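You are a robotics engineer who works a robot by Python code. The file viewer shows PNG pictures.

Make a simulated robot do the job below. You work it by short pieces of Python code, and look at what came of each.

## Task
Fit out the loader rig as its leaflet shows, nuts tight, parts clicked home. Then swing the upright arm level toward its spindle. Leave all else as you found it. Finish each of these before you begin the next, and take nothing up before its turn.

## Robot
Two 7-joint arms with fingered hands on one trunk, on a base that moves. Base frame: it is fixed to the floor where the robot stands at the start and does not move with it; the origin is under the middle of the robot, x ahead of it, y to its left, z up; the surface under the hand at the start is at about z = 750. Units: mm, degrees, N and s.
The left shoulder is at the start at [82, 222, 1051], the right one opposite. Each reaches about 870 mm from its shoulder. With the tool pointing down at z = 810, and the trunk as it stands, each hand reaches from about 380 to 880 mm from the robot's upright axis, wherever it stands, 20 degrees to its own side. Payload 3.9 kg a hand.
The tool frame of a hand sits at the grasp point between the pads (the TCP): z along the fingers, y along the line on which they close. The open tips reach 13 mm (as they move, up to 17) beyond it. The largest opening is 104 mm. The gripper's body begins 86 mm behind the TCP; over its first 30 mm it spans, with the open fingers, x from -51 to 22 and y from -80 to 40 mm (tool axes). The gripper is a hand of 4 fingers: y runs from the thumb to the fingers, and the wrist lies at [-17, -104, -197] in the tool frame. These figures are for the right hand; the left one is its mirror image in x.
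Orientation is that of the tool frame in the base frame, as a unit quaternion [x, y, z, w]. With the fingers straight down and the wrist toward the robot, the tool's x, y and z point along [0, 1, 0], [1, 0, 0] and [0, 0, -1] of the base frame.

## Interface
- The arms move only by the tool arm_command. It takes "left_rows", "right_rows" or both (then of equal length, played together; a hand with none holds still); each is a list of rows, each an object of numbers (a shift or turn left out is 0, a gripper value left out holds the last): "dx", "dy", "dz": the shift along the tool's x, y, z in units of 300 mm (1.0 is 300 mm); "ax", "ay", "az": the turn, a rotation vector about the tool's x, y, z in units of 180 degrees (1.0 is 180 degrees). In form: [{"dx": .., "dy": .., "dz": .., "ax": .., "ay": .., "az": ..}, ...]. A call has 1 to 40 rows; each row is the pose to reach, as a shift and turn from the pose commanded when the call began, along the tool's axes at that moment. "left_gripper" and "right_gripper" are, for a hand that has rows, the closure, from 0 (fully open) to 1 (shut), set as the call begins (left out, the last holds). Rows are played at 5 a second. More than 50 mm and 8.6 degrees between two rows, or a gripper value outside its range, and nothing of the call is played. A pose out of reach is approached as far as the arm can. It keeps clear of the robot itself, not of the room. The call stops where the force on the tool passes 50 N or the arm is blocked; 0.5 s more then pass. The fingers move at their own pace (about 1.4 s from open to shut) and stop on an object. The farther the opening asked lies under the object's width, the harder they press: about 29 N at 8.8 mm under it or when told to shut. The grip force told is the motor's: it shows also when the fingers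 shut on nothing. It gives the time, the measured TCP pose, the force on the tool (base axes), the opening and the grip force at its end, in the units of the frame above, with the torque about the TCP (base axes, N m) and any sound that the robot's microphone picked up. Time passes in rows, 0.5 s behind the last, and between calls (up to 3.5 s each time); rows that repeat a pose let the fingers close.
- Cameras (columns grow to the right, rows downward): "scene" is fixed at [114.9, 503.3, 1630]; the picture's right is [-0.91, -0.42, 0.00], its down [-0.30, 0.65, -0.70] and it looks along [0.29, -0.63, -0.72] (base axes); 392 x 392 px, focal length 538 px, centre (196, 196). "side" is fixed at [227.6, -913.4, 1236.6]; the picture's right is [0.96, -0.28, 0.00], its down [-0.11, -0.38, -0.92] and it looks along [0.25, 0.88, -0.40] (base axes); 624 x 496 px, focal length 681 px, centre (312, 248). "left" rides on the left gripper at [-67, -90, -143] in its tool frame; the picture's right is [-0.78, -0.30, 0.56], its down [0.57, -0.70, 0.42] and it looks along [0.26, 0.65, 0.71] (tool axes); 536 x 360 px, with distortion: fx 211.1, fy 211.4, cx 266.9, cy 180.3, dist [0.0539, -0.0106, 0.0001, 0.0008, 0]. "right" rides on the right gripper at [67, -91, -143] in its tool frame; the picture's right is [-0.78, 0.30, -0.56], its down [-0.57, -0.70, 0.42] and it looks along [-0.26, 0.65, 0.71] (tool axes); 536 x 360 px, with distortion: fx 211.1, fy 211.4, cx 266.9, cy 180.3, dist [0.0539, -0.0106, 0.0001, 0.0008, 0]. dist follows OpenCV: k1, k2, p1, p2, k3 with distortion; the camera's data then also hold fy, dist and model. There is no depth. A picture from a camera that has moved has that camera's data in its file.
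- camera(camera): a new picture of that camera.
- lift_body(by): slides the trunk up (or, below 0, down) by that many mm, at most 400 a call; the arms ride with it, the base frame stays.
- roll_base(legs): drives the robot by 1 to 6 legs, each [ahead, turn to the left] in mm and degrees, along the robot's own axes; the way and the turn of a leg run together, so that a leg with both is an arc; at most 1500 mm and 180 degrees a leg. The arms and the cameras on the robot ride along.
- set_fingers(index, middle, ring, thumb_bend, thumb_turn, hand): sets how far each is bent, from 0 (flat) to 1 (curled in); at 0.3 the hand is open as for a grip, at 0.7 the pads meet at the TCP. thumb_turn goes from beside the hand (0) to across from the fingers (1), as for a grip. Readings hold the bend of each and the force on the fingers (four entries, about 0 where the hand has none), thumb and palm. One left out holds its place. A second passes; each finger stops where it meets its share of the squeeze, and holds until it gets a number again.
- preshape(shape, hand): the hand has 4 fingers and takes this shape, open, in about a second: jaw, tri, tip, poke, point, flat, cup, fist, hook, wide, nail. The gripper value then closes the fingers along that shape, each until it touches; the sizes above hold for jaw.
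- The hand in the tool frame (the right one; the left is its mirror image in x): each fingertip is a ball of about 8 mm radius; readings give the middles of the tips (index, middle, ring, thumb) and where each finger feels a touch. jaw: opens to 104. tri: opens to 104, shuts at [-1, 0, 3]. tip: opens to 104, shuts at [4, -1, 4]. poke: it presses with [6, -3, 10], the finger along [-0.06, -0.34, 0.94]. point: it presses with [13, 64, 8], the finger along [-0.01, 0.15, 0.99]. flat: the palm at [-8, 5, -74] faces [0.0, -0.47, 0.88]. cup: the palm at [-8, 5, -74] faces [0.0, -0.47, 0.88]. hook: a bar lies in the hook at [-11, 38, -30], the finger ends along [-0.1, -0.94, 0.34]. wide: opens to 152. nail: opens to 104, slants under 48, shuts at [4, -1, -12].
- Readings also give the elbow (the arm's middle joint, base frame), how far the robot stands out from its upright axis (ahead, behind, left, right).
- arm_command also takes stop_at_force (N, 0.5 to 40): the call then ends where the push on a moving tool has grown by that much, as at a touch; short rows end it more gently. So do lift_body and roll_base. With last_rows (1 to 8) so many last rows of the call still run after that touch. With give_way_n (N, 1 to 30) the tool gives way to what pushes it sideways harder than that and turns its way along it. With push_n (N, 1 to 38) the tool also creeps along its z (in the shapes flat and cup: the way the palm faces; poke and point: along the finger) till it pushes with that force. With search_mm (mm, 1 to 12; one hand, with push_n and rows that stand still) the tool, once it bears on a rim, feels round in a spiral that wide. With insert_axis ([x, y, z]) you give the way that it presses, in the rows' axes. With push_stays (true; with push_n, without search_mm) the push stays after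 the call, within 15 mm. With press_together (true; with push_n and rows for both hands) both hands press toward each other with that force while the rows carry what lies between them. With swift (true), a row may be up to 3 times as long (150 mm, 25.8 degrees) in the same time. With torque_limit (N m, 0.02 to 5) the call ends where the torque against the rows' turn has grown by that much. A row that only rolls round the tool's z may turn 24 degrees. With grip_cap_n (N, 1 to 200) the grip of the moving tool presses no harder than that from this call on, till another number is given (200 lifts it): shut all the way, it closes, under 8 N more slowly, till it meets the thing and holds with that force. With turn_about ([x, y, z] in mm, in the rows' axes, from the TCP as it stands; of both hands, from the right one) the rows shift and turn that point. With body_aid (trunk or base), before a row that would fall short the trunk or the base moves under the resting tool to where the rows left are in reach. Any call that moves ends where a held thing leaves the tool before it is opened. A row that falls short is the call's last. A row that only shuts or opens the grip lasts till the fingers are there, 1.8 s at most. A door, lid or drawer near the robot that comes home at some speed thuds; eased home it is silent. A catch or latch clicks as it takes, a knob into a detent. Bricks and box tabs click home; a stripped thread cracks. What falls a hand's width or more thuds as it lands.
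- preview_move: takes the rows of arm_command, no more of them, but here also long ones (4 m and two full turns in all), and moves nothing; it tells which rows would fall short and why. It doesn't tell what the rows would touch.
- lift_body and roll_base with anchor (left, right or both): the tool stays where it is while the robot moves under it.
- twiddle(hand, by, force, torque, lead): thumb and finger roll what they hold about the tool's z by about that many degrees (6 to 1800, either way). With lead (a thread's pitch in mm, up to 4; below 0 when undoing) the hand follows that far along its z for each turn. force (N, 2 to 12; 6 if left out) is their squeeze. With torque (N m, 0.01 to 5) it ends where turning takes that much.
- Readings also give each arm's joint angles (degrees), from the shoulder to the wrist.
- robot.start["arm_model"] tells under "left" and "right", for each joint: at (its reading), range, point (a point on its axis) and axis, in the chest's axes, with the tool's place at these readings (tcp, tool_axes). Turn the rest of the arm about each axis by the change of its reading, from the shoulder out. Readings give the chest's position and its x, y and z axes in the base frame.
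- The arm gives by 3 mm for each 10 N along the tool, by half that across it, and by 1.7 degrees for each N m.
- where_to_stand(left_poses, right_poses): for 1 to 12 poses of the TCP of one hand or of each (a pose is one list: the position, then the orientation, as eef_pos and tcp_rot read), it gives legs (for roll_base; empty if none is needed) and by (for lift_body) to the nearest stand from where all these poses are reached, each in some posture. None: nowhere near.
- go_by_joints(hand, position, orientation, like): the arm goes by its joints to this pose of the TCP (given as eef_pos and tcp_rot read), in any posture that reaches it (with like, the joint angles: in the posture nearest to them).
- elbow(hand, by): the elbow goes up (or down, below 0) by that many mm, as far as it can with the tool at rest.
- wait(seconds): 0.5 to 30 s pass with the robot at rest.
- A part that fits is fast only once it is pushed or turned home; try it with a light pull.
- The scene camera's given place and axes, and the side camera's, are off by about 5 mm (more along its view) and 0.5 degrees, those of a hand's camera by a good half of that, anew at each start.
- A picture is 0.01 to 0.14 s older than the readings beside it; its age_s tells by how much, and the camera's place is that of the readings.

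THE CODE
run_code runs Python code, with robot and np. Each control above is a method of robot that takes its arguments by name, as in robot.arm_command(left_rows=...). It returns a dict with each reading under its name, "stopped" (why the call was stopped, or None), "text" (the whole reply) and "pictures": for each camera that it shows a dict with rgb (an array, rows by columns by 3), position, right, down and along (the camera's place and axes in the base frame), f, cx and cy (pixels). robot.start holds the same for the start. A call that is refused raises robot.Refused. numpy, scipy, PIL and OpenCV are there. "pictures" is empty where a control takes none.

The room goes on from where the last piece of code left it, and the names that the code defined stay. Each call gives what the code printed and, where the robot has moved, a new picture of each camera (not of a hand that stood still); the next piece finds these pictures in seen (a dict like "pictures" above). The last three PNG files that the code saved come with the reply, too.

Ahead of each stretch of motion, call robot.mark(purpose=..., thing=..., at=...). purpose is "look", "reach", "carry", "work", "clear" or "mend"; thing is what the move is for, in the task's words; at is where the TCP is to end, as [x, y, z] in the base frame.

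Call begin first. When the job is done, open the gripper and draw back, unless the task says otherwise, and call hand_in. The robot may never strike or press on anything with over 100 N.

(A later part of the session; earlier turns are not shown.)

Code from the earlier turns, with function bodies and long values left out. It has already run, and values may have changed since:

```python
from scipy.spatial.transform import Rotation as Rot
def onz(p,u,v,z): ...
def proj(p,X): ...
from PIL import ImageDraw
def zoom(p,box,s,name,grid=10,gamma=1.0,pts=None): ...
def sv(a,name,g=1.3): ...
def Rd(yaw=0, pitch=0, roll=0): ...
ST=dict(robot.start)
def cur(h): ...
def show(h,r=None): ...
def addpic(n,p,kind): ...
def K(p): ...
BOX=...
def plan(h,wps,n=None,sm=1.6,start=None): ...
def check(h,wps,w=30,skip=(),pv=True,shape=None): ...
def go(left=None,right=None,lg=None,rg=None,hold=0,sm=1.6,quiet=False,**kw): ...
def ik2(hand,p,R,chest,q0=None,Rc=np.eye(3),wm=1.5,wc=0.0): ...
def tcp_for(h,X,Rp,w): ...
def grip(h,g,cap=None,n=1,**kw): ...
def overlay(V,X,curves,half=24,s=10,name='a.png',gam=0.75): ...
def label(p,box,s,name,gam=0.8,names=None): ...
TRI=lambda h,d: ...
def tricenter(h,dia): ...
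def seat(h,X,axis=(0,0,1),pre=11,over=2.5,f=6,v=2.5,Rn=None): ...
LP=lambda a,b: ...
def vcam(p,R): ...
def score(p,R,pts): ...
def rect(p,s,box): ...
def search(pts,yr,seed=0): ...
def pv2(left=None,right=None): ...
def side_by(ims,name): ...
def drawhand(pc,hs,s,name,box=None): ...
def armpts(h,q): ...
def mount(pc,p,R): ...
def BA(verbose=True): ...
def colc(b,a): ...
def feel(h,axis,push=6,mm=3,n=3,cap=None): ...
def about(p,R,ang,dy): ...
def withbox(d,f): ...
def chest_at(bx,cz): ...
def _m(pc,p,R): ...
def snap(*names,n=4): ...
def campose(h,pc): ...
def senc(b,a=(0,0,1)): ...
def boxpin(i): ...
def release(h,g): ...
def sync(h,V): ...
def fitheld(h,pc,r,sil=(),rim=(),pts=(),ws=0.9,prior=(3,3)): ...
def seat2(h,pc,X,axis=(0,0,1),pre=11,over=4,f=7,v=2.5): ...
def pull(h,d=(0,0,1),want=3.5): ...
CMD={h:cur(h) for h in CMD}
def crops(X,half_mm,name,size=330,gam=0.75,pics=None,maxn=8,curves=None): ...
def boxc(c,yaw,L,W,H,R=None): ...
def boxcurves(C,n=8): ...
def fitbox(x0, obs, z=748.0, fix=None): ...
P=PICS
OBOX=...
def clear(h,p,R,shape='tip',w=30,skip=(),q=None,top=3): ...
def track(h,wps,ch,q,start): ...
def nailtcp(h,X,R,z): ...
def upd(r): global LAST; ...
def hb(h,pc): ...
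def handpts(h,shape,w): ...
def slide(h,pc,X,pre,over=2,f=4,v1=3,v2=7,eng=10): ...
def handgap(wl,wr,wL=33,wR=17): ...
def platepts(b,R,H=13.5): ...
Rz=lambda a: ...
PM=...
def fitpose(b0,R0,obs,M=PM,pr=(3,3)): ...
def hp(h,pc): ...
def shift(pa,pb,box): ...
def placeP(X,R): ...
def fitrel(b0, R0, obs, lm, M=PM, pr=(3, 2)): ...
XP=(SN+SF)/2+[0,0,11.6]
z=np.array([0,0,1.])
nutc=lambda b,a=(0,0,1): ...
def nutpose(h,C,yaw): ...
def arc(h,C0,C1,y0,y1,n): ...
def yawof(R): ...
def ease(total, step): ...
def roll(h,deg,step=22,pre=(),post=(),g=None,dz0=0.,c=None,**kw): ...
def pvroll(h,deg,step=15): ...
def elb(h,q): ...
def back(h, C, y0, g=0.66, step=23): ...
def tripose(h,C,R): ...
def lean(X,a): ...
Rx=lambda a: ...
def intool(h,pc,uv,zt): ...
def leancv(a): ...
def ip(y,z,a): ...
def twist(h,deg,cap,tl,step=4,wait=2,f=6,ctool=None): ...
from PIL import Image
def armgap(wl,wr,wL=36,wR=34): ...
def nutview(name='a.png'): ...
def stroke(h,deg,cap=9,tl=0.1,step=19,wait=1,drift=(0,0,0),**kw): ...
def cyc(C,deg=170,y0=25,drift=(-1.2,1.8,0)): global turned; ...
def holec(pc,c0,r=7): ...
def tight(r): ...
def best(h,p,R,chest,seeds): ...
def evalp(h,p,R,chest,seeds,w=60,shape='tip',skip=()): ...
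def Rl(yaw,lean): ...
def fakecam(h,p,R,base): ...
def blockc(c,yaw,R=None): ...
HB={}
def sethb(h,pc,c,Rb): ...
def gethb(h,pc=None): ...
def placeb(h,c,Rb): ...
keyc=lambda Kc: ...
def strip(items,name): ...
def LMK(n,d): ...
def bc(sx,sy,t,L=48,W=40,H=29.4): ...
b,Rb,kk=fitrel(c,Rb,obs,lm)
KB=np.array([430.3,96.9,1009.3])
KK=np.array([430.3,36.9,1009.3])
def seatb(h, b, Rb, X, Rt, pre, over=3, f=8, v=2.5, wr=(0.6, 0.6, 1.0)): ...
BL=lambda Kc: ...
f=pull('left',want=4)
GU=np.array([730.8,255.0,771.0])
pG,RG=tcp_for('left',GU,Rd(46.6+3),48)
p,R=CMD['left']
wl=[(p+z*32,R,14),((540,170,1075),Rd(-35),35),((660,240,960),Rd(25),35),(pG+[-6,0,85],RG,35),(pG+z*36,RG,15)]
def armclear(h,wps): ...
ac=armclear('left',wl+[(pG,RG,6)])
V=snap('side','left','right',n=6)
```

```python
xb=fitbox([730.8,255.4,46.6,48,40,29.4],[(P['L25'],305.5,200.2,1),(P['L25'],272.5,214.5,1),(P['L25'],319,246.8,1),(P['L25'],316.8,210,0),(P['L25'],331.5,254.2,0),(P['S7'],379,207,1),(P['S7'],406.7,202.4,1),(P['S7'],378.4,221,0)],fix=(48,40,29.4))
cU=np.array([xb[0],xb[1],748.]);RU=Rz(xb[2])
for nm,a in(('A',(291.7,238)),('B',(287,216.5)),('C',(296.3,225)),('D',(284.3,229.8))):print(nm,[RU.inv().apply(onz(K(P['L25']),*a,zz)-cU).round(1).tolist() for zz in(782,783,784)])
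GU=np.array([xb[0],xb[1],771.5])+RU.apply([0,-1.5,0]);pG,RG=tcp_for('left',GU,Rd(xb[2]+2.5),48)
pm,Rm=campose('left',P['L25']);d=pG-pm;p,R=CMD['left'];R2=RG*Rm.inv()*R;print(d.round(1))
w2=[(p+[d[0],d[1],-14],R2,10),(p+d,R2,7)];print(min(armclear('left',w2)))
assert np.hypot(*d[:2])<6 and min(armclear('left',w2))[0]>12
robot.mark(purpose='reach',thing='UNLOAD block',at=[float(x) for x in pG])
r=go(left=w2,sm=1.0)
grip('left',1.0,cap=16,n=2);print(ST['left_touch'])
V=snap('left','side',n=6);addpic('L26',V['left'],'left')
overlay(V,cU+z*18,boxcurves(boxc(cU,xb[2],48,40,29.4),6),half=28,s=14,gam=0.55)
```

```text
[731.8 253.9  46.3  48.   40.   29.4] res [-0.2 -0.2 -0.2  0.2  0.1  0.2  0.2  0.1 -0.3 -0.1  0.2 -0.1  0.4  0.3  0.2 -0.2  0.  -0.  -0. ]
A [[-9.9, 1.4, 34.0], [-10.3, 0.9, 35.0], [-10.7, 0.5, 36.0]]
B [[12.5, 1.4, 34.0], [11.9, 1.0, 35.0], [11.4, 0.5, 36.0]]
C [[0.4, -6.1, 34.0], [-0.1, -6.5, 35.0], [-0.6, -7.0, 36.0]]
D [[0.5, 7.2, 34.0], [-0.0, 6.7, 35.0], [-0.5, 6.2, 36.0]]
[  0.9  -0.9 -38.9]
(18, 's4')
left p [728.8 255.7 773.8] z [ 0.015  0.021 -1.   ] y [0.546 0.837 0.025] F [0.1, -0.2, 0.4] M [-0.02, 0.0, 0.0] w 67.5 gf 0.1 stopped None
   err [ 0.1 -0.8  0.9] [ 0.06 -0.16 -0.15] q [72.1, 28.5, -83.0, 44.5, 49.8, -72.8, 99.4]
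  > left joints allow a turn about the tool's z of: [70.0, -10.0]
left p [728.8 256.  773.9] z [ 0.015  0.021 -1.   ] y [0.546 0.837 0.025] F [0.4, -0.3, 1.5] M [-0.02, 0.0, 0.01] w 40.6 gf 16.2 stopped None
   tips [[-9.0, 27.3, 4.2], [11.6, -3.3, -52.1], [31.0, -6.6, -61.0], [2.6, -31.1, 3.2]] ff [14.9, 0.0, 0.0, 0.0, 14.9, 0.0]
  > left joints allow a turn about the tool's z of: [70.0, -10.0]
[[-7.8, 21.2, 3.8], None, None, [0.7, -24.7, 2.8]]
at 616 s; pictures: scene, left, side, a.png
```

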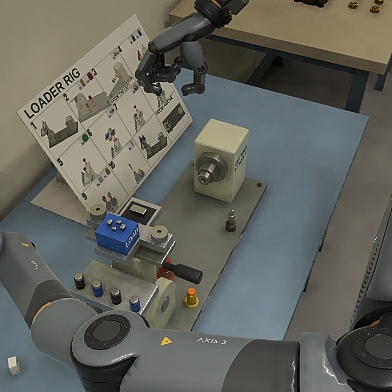

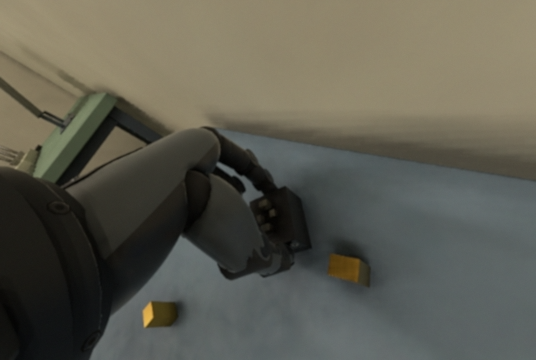

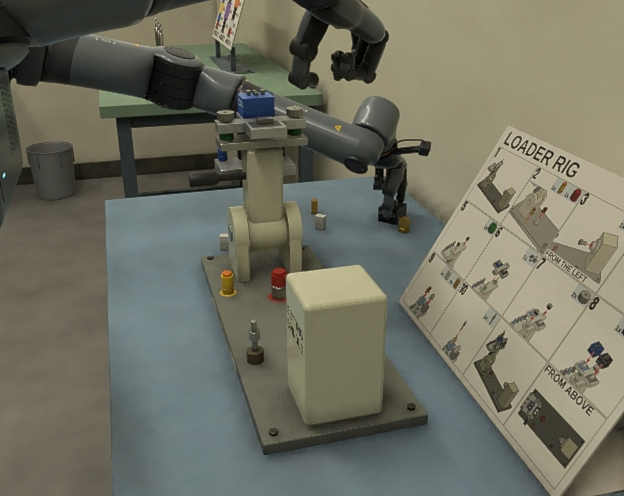

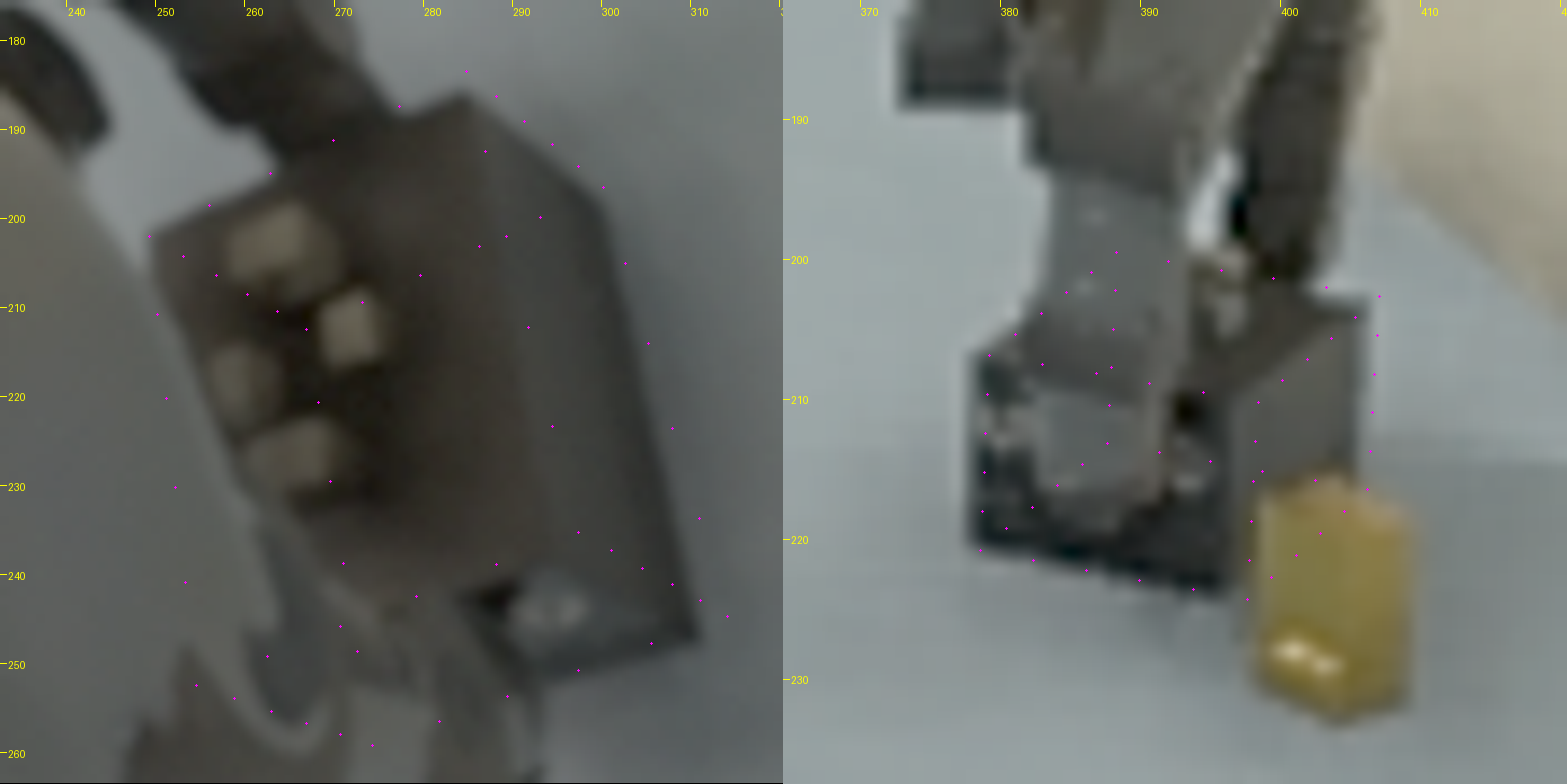

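```python
xb2=fitbox([731.8,253.9,46.3,48,40,29.4],[(P['L26'],284.8,186,1),(P['L26'],249.3,202,1),(P['L26'],294.5,237.8,1),(P['L26'],300.3,198.5,0),(P['L26'],311.3,247.5,0)],fix=(48,40,29.4))
sethb('left',P['L26'],(xb2[0],xb2[1],748),Rz(xb2[2]));print(HB['left'][0].round(1))
pS,RS=placeb('left',KK+z*17,Rz(0));p,R=CMD['left'];print(pS,yawof(RS))
wl=[(p+z*40,R,15),((680,230,930),Rd(45),40),((570,110,1090),Rd(25),44),(pS+[25,0,36],RS,35),(pS+z*10,RS,14),(pS,RS,8)]
check('left',wl+[(pS-z*17,RS,5)],w=62,pv=False,skip=('UNLOAD','UNLOADbits','table'));print(armgap(wl,[CMD['right']],48,31).min(),min(armclear('left',wl)));ok=pv2(left=wl+[(pS-z*20,RS,5)])
print([ (p_+R_.apply(HB['left'][0])).round().tolist() for p_,R_ in plan('left',wl)])
print(clear('left',pS-z*17,RS,'tip',62,(),None,6))
```

```text
[730.2 254.6  43.5  48.   40.   29.4] res [-0.1 -0.7 -0.4 -0.1  0.1  0.7 -0.1 -0.3  0.3  0.1 -0.2 -0.1 -0.1]
[-1.9 -2.2 26.8]
[ 431.28642489   39.03940761 1053.12394298] 13.241460214810418
left 24 rows; q end [116.  65. -90. 137.  79. -85. 110.] err 0.0 min margin 7 [(6.1, 'LOADk', 23, [38, 8, -22]), (7.8, 'studF', 23, [-7, 39, 4]), (9.3, 'LOADon', 23, [38, 8, -22]), (17.6, 'brass1', 0, [0, -39, 2])]
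89.0 (21, 's4')
every row is in reach
[[729.0, 254.0, 751.0], [729.0, 254.0, 763.0], [729.0, 254.0, 778.0], [722.0, 250.0, 802.0], [708.0, 242.0, 836.0], [693.0, 234.0, 871.0], [677.0, 223.0, 905.0], [657.0, 203.0, 936.0], [637.0, 180.0, 966.0], [616.0, 158.0, 995.0], [595.0, 136.0, 1025.0], [574.0, 114.0, 1052.0], [548.0, 94.0, 1063.0], [519.0, 77.0, 1063.0], [490.0, 59.0, 1063.0], [464.0, 43.0, 1061.0], [448.0, 37.0, 1055.0], [439.0, 37.0, 1045.0], [432.0, 37.0, 1036.0], [430.0, 37.0, 1029.0], [430.0, 37.0, 1026.0]]
[(6.1, 'LOADk', [38, 8, -22]), (7.8, 'studF', [-7, 39, 4]), (9.3, 'LOADon', [38, 8, -22]), (15.9, 'wing', [0, -39, 2]), (16.5, 'studN', [0, -39, 2]), (17.5, 'bar', [-7, 39, 4])]
at 616 s; pictures: scene, side
```

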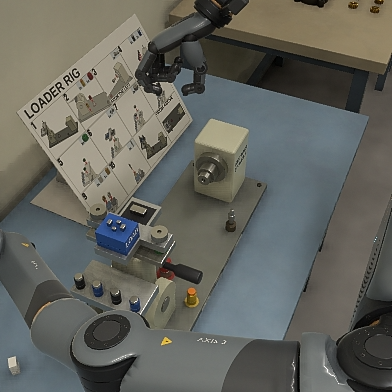

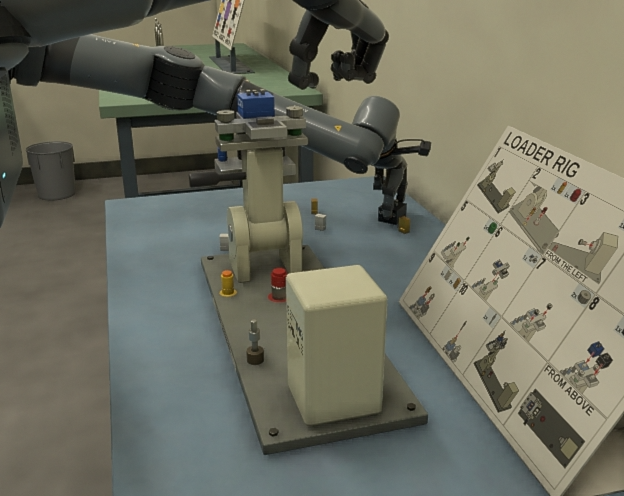

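```python
robot.mark(purpose='carry',thing='UNLOAD block',at=[float(x) for x in pS-z*17])
r=go(left=wl);print(ST['left_touch'],ST['left_fingertips'])
V=snap('side','left','right',n=6);addpic('L27',V['left'],'left');addpic('R17',V['right'],'right');addpic('S8',V['side'],'side')
c,Rb=gethb('left',V['left']);print(c.round(1),Rb.as_euler('xyz',degrees=True).round(1))
def strip(items,name,gam=0.7,curves=None):
    ims=[]
    for p_,box,s in items:
        im=zoom(p_,box,s,None,5,gam);d=ImageDraw.Draw(im)
        for cv in (curves or []):
            for u,v in np.atleast_2d(proj(K(p_),cv)):
                x=(u-box[0]+.5)*s;y=(v-box[1]+.5)*s;d.ellipse([x-1.5,y-1.5,x+1.5,y+1.5],fill=(255,0,255))
        ims.append(im)
    W=sum(i.width for i in ims);im=Image.new('RGB',(W,max(i.height for i in ims)));x=0
    for i in ims:im.paste(i,(x,0));x+=i.width
    im.save(name)
cv=[boxc(c,0,48,40,29.4,Rb),XP+np.array(list(PM.values()),float)]
strip([(P['R17'],(20,105,160,215),10)],'a.png',0.6,cv);strip([(P['L27'],(235,165,345,290),9)],'b.png',0.55,cv);strip([(P['S8'],(210,76,310,142),13)],'c.png',0.6,cv)
```

```text
left p [ 432.9   38.9 1056.1] z [ 0.025  0.008 -1.   ] y [0.974 0.223 0.026] F [0.3, 0.5, -1.7] M [-0.04, 0.02, 0.03] w 40.8 gf 15.9 stopped None
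   err [ 1.6 -0.1  3. ] [ 0.14  0.07 -0.33] q [94.0, 59.8, -64.4, 134.7, 73.9, -102.1, 104.6]
  > left joints allow a turn about the tool's z of: [260.0, -110.0]
[[-8.4, 22.1, 3.9], None, None, [-0.2, -24.6, 2.8]] [[-9.0, 27.3, 4.2], [10.6, -2.2, -56.7], [29.9, -4.8, -64.3], [-0.8, -31.0, 3.5]]
[ 430.8   37.7 1027.8] [ 0.2 -0.  -0.3]
at 621 s; pictures: scene, left, side, a.png, b.png, c.png
```

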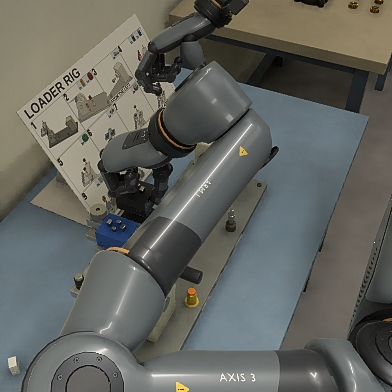

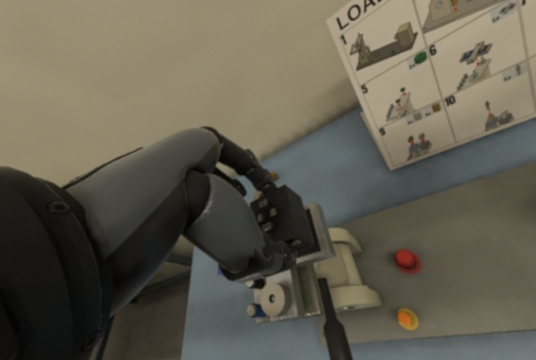

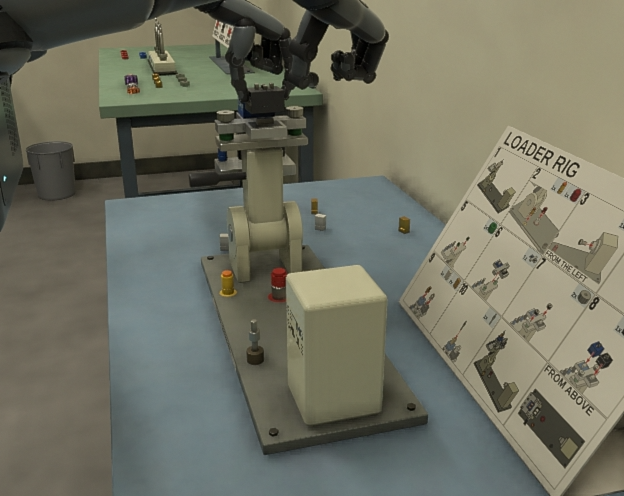

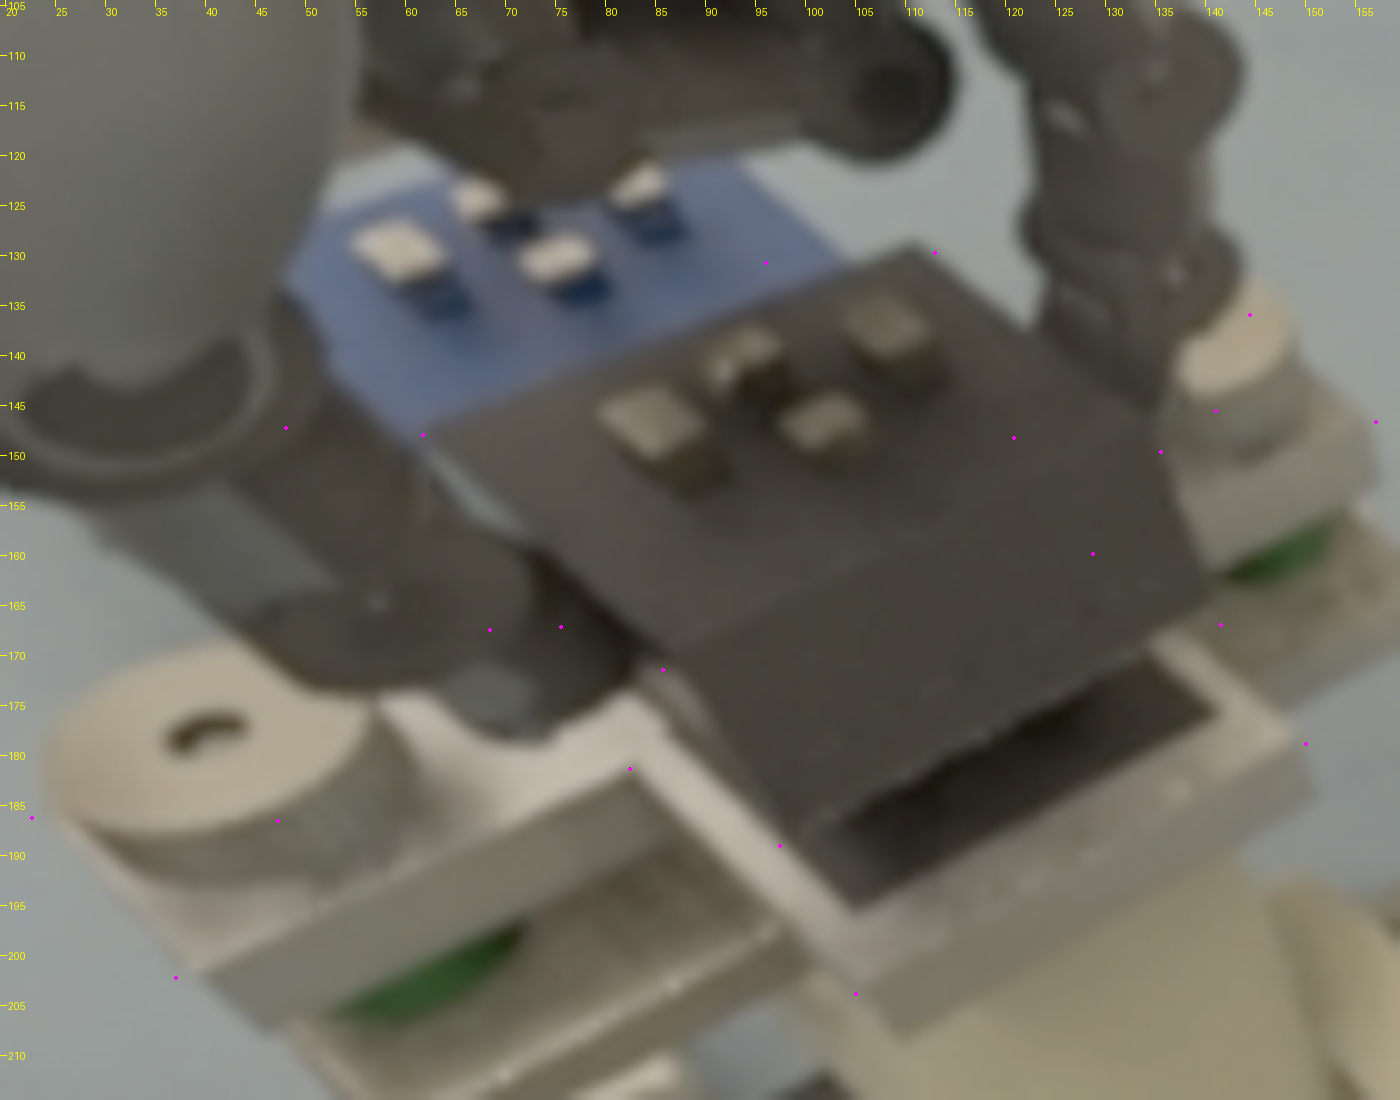

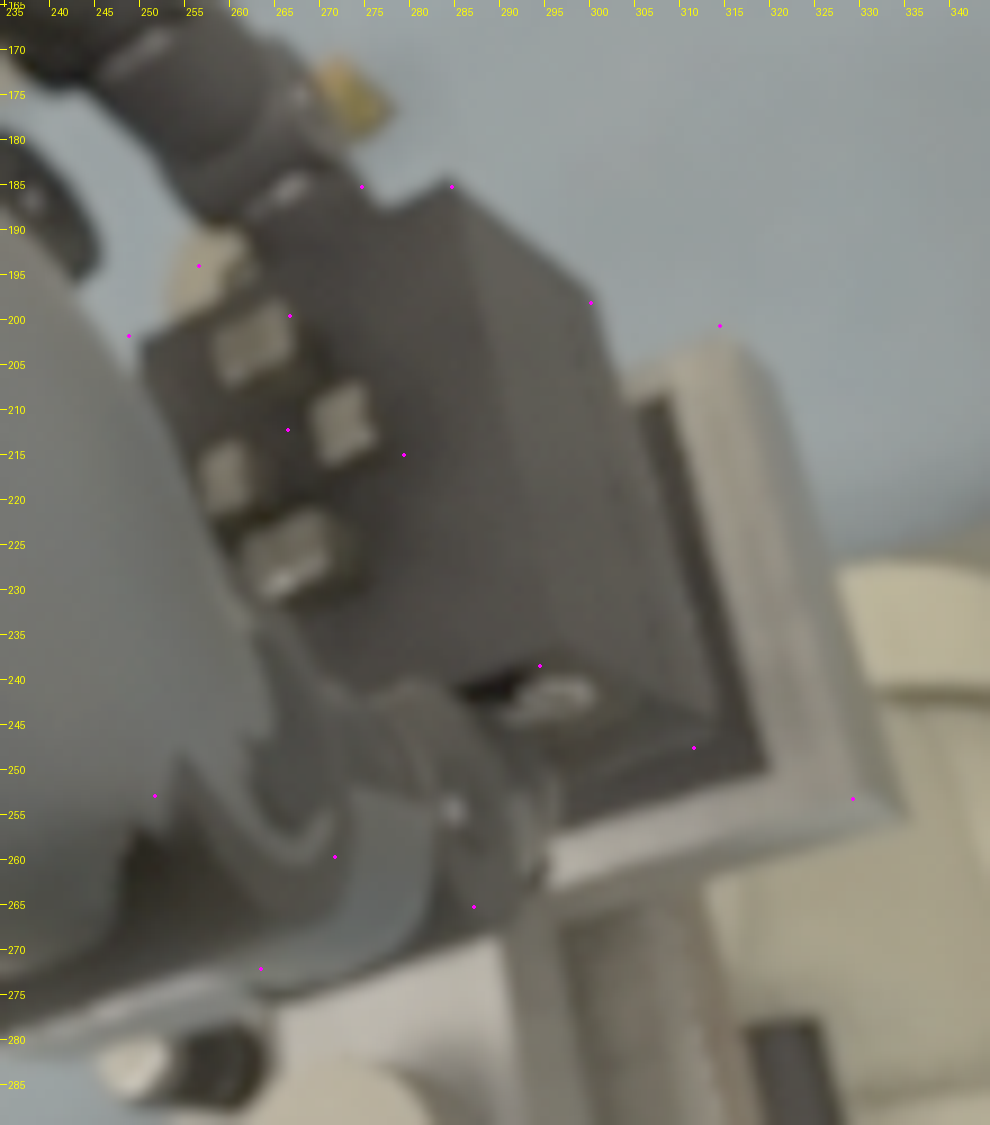

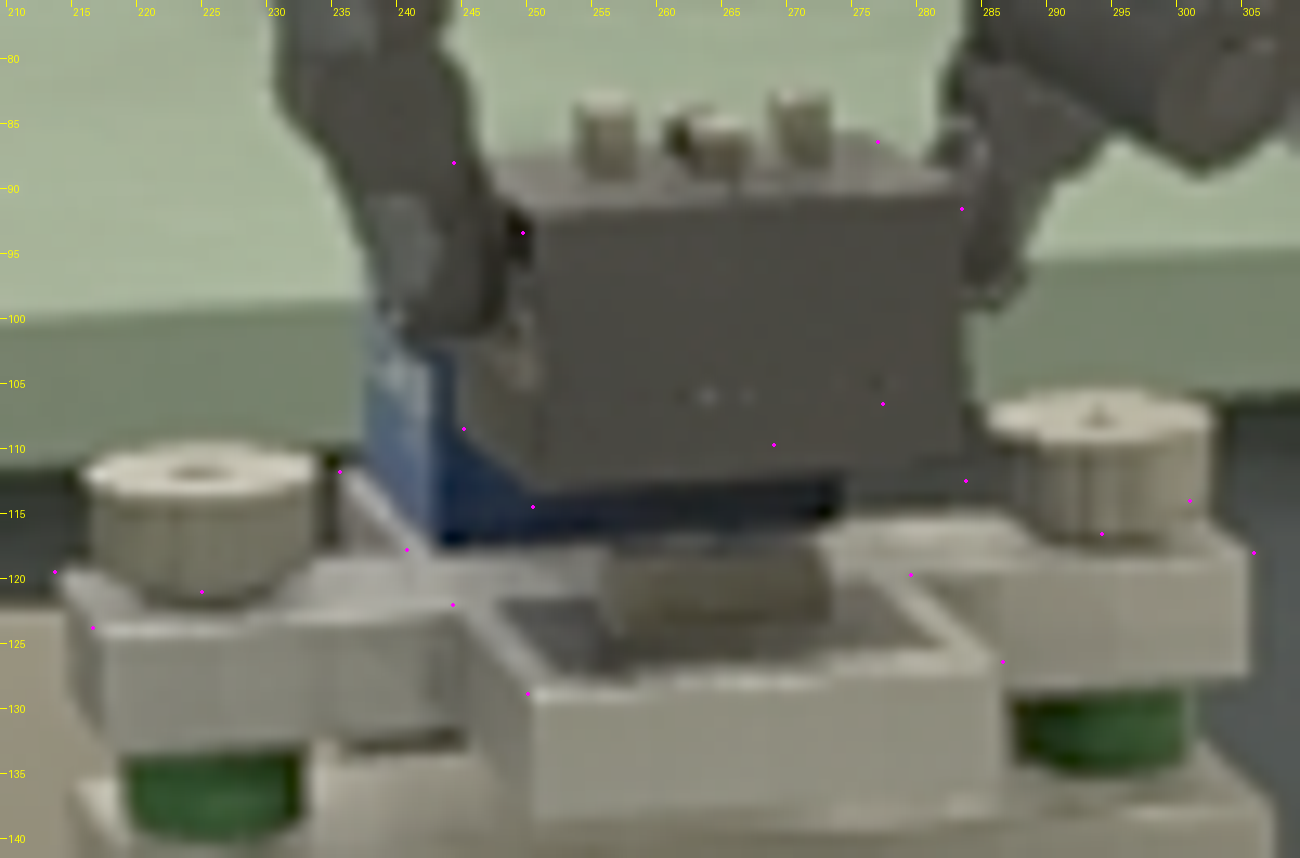

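```python
LR=dict(kN=(105.3,202.7),kF=(149,177.7),iN=(83,181),eR=(39,201.8),N=(40,178.4))
lm=LMK('R17',LR)+LMK('S8',dict(kN=(250.7,129.2),kF=(286.3,126.7),eR=(216.8,124.3),N=(224.7,111.9),F=(294,107.6),fR=(305.5,118)))+LMK('L27',dict(kN=(329,253),kF=(314.5,201.7)))+[('L27',(408.4,19.4,1009.5),(320.3,250.3)),('L27',(452.1,19.4,1009.5),(308.7,208))]
obs=[('R17',bc(-1,1,1),(62,147.5)),('R17',bc(1,1,1),(111,128.6)),('R17',bc(-1,-1,1),(86.5,170)),('R17',bc(-1,-1,0),(98.5,187.3)),('R17',bc(1,-1,0),(140.5,165)),
('L27',bc(1,-1,1),(284.5,184.3)),('L27',bc(1,1,1),(249.7,202.3)),('L27',bc(1,-1,0),(301,197.3)),('L27',bc(-1,-1,0),(313.8,245.5)),
('S8',bc(-1,-1,1),(250.3,92.2)),('S8',bc(-1,-1,0),(250.8,113.2)),('S8',bc(1,-1,0),(283.6,110.7)),('S8',bc(1,-1,1),(283.5,90))]
b,Rb,kk=fitrel(c,Rb,obs,lm)
assert np.hypot(*(b-KK)[:2])<3.5 and np.abs(Rb.as_euler('xyz',degrees=True)).max()<4
robot.mark(purpose='work',thing='UNLOAD block',at=[431,39,1036])
r=seatb('left',b,Rb,KK,Rz(0),12,over=4,f=9)
V=snap('side','left','right',n=6)
overlay(V,KK+z*15,BL(KK),half=30,s=10,gam=0.6)
```

```text
b [ 430.43   36.49 1029.58] rpy [-0.91  0.14  1.65] sd [0.31 0.42 0.4  0.56 0.43 0.4 ]
res [[-1.0, 0.0], [0.5, -0.1], [-0.1, -0.1], [-0.1, 0.6], [1.0, 0.1], [0.1, -0.1], [-0.3, 0.1], [-0.4, -0.2], [-0.1, 0.2], [-0.2, -0.2], [0.1, 0.1], [0.4, 0.4], [0.2, 0.1], [0.0, 0.3], [0.9, 0.4], [-0.3, -0.4], [-1.3, -0.3], [1.0, -0.1], [-0.7, -0.3], [0.3, -0.2], [-0.2, -0.4], [0.0, 0.1], [-0.2, 0.2], [0.4, 0.1], [1.3, 0.1], [0.9, -0.7], [-0.9, 0.3], [-0.2, -0.1]]
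shift [ -0.1   0.4 -20.3] turn [ 0.5 -0.1 -1.7]
  > left joints allow a turn about the tool's z of: [260.0, -110.0]
  > heard: snap
left p [ 431.9   39.6 1035.5] z [ 0.03   0.009 -1.   ] y [0.979 0.201 0.032] F [0.4, 0.5, 7.0] M [-0.04, 0.03, 0.03] w 38.7 gf 16.2 stopped None
down to [0.1 0.5 1.4] [[-9.4, 21.9, 4.0], None, None, [-0.5, -25.8, 1.3]] snap
at 624 s; pictures: scene, left, side, a.png
```

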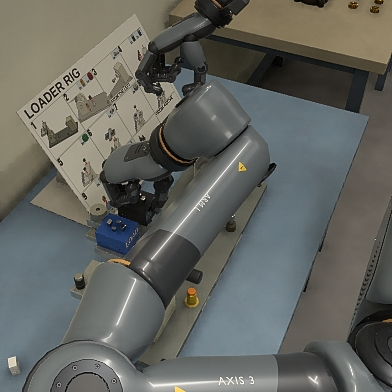

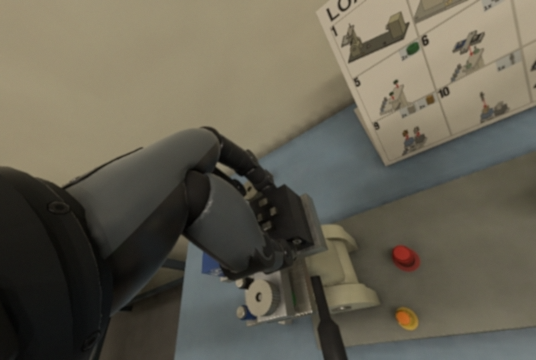

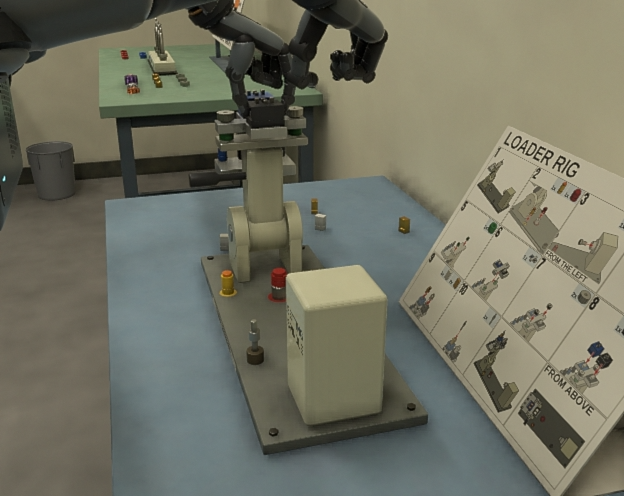

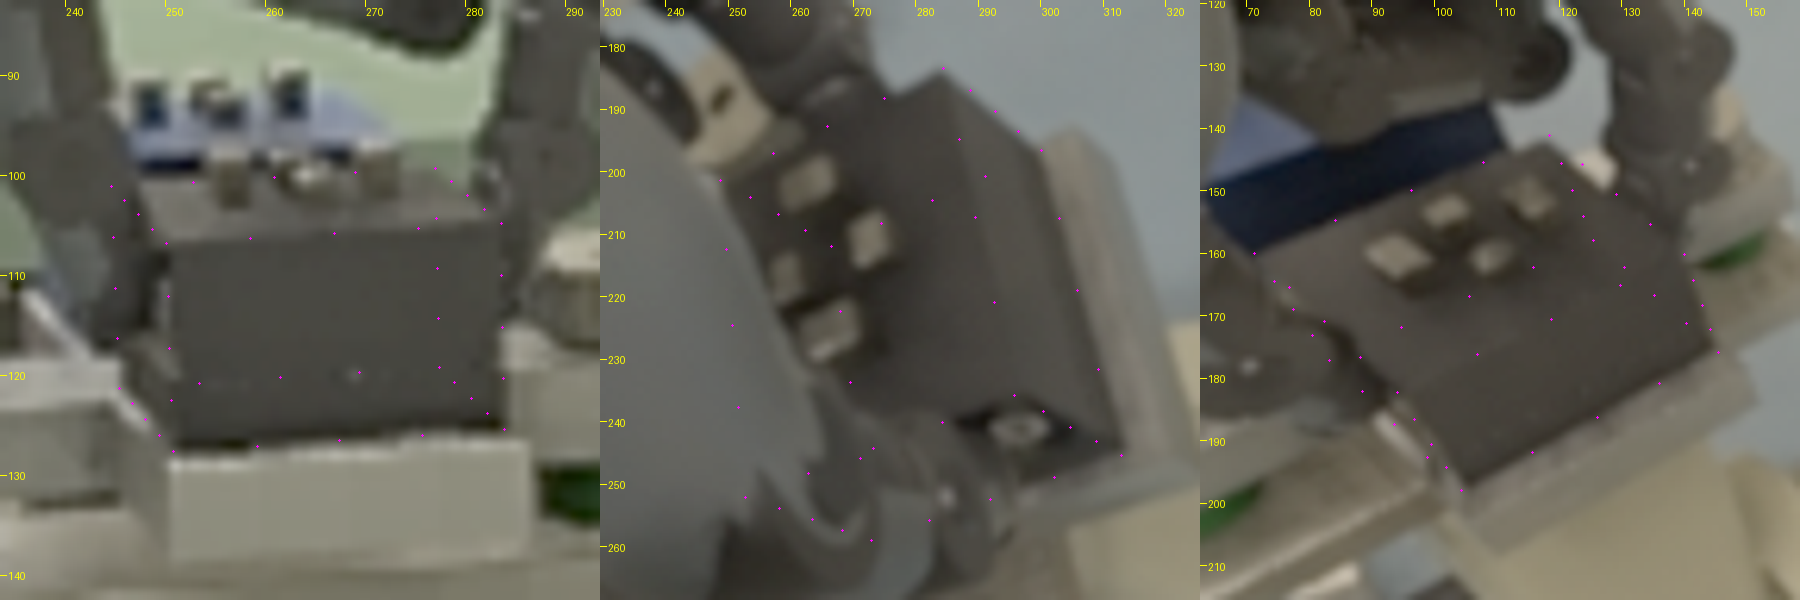

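```python
robot.mark(purpose='work',thing='UNLOAD block',at=[432,39,1038])
f=pull('left',want=2.5)
assert f<-1.5
robot.mark(purpose='clear',thing='UNLOAD block',at=[432,39,1080])
release('left',0.42)
BOX['UNon']=((406.3,16.9,1009),(454.3,56.9,1039));BOX['UNk']=((416,28,1039),(444.5,46,1046));OBOX.pop('UNLOAD');BOX.pop('UNLOADbits');BOX.pop('keyK')
V=snap('scene',n=8);addpic('C5',V['scene'],'scene')
def bestcrops(X,half,name,n=8,size=330,curves=None,gam=0.7,excl=()):
    L=[]
    for nm,p_ in P.items():
        if nm in excl:continue
        k=K(p_);d=(X-k['position'])@k['along']
        if d<50:continue
        u,v=proj(k,X);H,W=p_['rgb'].shape[:2]
        if 5<u<W-5 and 5<v<H-5 and not(p_['kind']=='left' and u<270 and v>130 and u<290-abs(v-230)*0.3) and np.linalg.norm(X-k['position'])/d<2.2: L.append((np.linalg.norm(proj(k,X+k['right'])-(u,v)),nm))
    L=sorted(L)[::-1][:n];print([(n_,round(s,2)) for s,n_ in L]);crops(np.array(X,float),half,name,size=size,pics={n_:P[n_] for s,n_ in L},curves=curves,gam=gam)
bestcrops(np.array([725.5,187,762.]),24,'a.png');bestcrops(np.array([590,333,762.]),24,'b.png');bestcrops(np.array([578,244,762.]),24,'c.png')
```

```text
> left joints allow a turn about the tool's z of: [260.0, -110.0]
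PULL mm 6.6 moved [ 0.6 -0.1  1.1] F [-0.8, 1.1, -3.3]
left p [ 433.2   39.4 1038.1] z [ 0.024  0.011 -1.   ] y [0.979 0.201 0.026] F [0.3, -0.8, -0.7] M [0.0, -0.01, 0.01] w 62.0 gf 0.0 stopped None
   tips [[-10.2, 37.3, 4.2], [10.2, -3.9, -45.9], [29.7, -6.3, -54.3], [0.4, -38.6, 2.4]] ff [0.0, 0.1, 0.1, 0.0, 0.0, 0.1]
  > left joints allow a turn about the tool's z of: [260.0, -110.0]
[('L26', np.float64(1.55)), ('L25', np.float64(1.3)), ('L21', np.float64(0.83)), ('L9', np.float64(0.62)), ('R0', np.float64(0.56)), ('S8', np.float64(0.53)), ('S7', np.float64(0.53)), ('S6', np.float64(0.53))]
[('L3', np.float64(1.05)), ('L2', np.float64(0.86)), ('L17', np.float64(0.57)), ('L16', np.float64(0.53)), ('S8', np.float64(0.49)), ('S7', np.float64(0.49)), ('S6', np.float64(0.49)), ('S5', np.float64(0.49))]
[('L2', np.float64(1.15)), ('L10', np.float64(0.69)), ('L17', np.float64(0.59)), ('C5', np.float64(0.59)), ('C4', np.float64(0.59)), ('C3', np.float64(0.59)), ('C2', np.float64(0.59)), ('C', np.float64(0.59))]
at 626 s; pictures: scene, left, side, a.png, b.png, c.png
```

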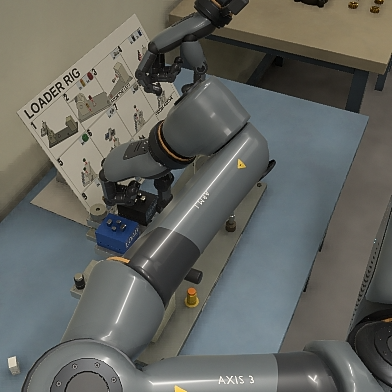

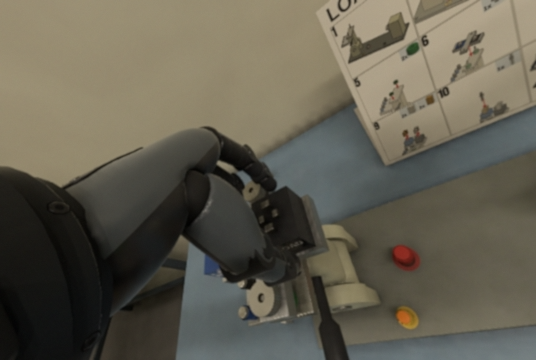

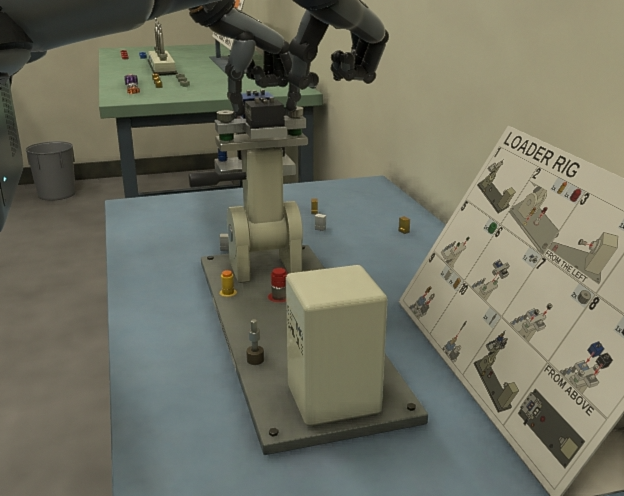

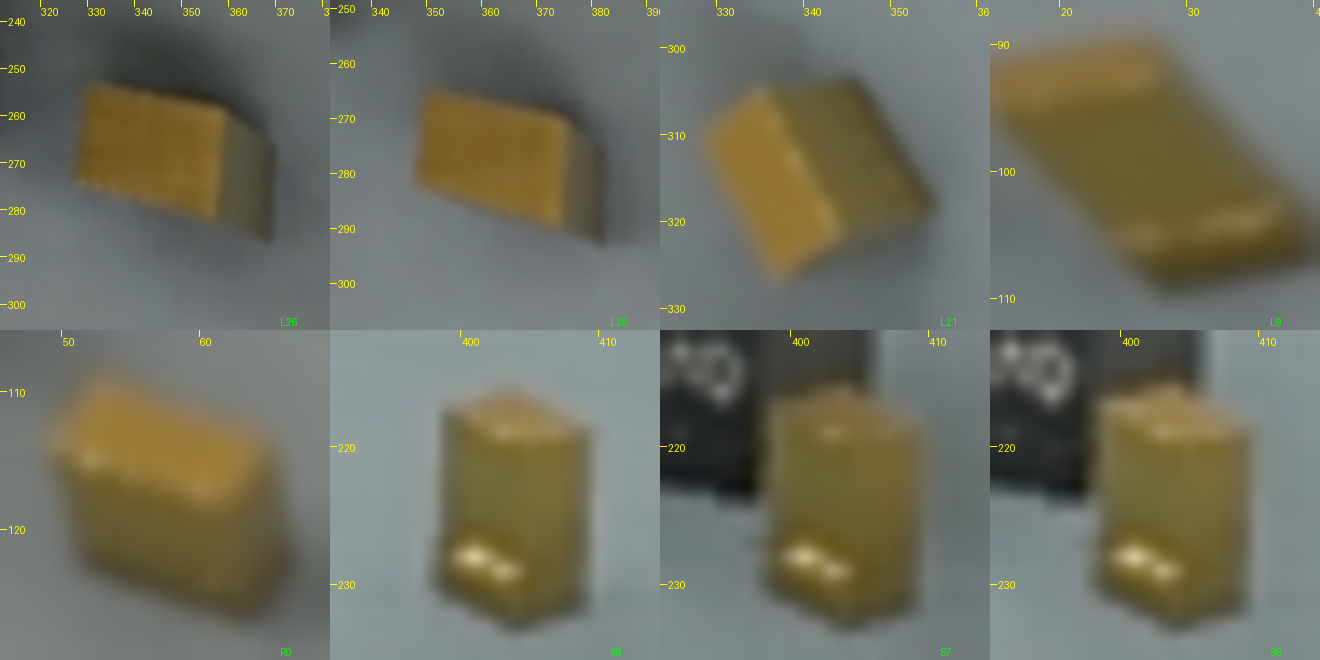

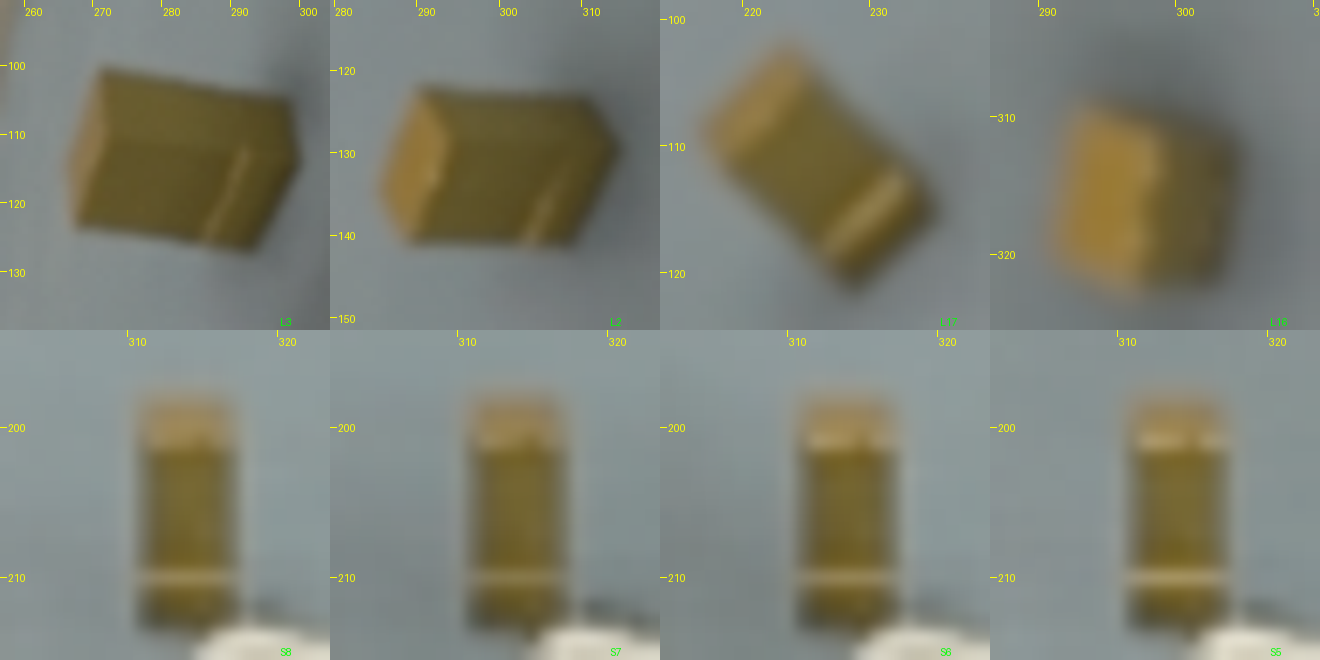

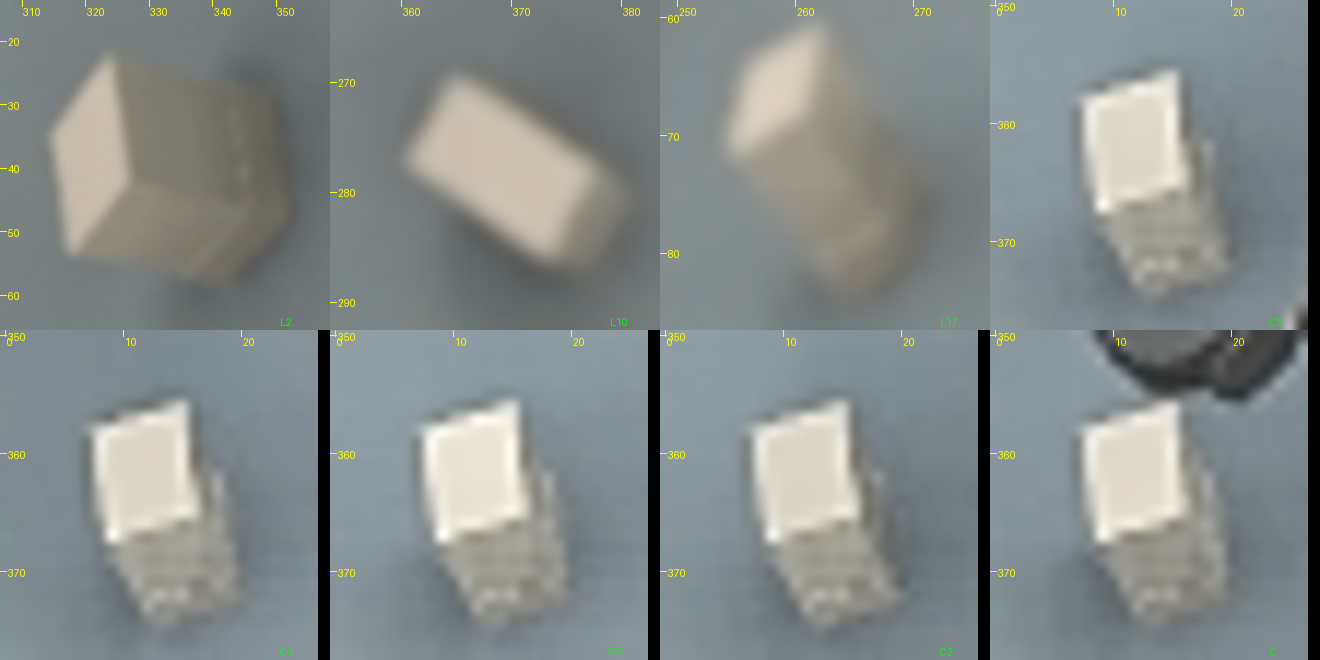

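```python
def fitjaw(c,obs):
    best=None
    import io,contextlib
    for y0 in(0,45,90,135):
        with contextlib.redirect_stdout(io.StringIO()): x=fitbox([c[0],c[1],y0,20,12,28],obs)
        C=boxc((x[0],x[1],748),*x[2:]);e=np.mean([np.linalg.norm(proj(K(p),C[4*t:4*t+4])-[u,v],axis=1).min() for p,u,v,t in obs])
        if best is None or e<best[0]:best=(e,x)
    e,x=best
    if x[3]<x[4]:x=np.array([x[0],x[1],x[2]+90,x[4],x[3],x[5]])
    x[2]=(x[2]+180)%180-180;print(x.round(1),round(e,2));return x
def O(n,top,bot=()):return [(P[n],u,v,1) for u,v in top]+[(P[n],u,v,0) for u,v in bot]
J={}
J['b1']=fitjaw((725.5,187),O('L26',[(329.5,253),(359.3,258.3),(357.3,281.7),(327,273.3)],[(370.3,266.5),(369.5,287)])+O('L25',[(349.5,264.7),(375.5,270),(374.5,289.8),(347.5,282)],[(382.5,276),(382.8,293)])+O('L21',[(335,304.3),(344.5,321.3),(337.5,327),(328,310.3)],[(346,303.3),(355.5,318.3)]))
J['b2']=fitjaw((590,333),O('L3',[(271,100),(272,110.3),(267,123.5),(265.5,114.5)],[(298.5,105),(300.3,114.5),(293.3,127.3)])+O('L2',[(290.3,121.7),(294,128.7),(289,141),(285,134.7)],[(310.7,123),(315,129.5),(309,141.7)])+O('S8',[(310.8,201.3),(317.3,201.3)],[(310.6,213.5)]))
J['w2']=fitjaw((578,244),O('L2',[(323.7,22),(327,42.3),(317,54),(314.3,34.5)],[(349.5,28.5),(353,48),(342,59)])+O('L10',[(364.7,269),(377.7,277.5),(373.5,286.3),(360,277)])+O('C5',[(7.2,358),(15.3,355.6),(16.2,365.3),(8.5,367.5)]))
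bestcrops(np.array([386,197,762.]),24,'a.png')
sv(rect(P['S4'],9,(0,200,215,296)),'b.png')
```

```text
[727.2 186.2 -70.9  18.2  12.6  27.2] 0.76
[ 591.8  333.1 -105.    17.7   12.4   27. ] 0.46
[577.  244.4 -45.8  18.5  13.   28. ] 0.58
[('L17', np.float64(1.01)), ('L10', np.float64(0.9)), ('L24', np.float64(0.88)), ('L13', np.float64(0.82)), ('L0', np.float64(0.75)), ('RN1', np.float64(0.64)), ('R9', np.float64(0.63)), ('RN0', np.float64(0.63))]
at 626 s; pictures: a.png, b.png
```

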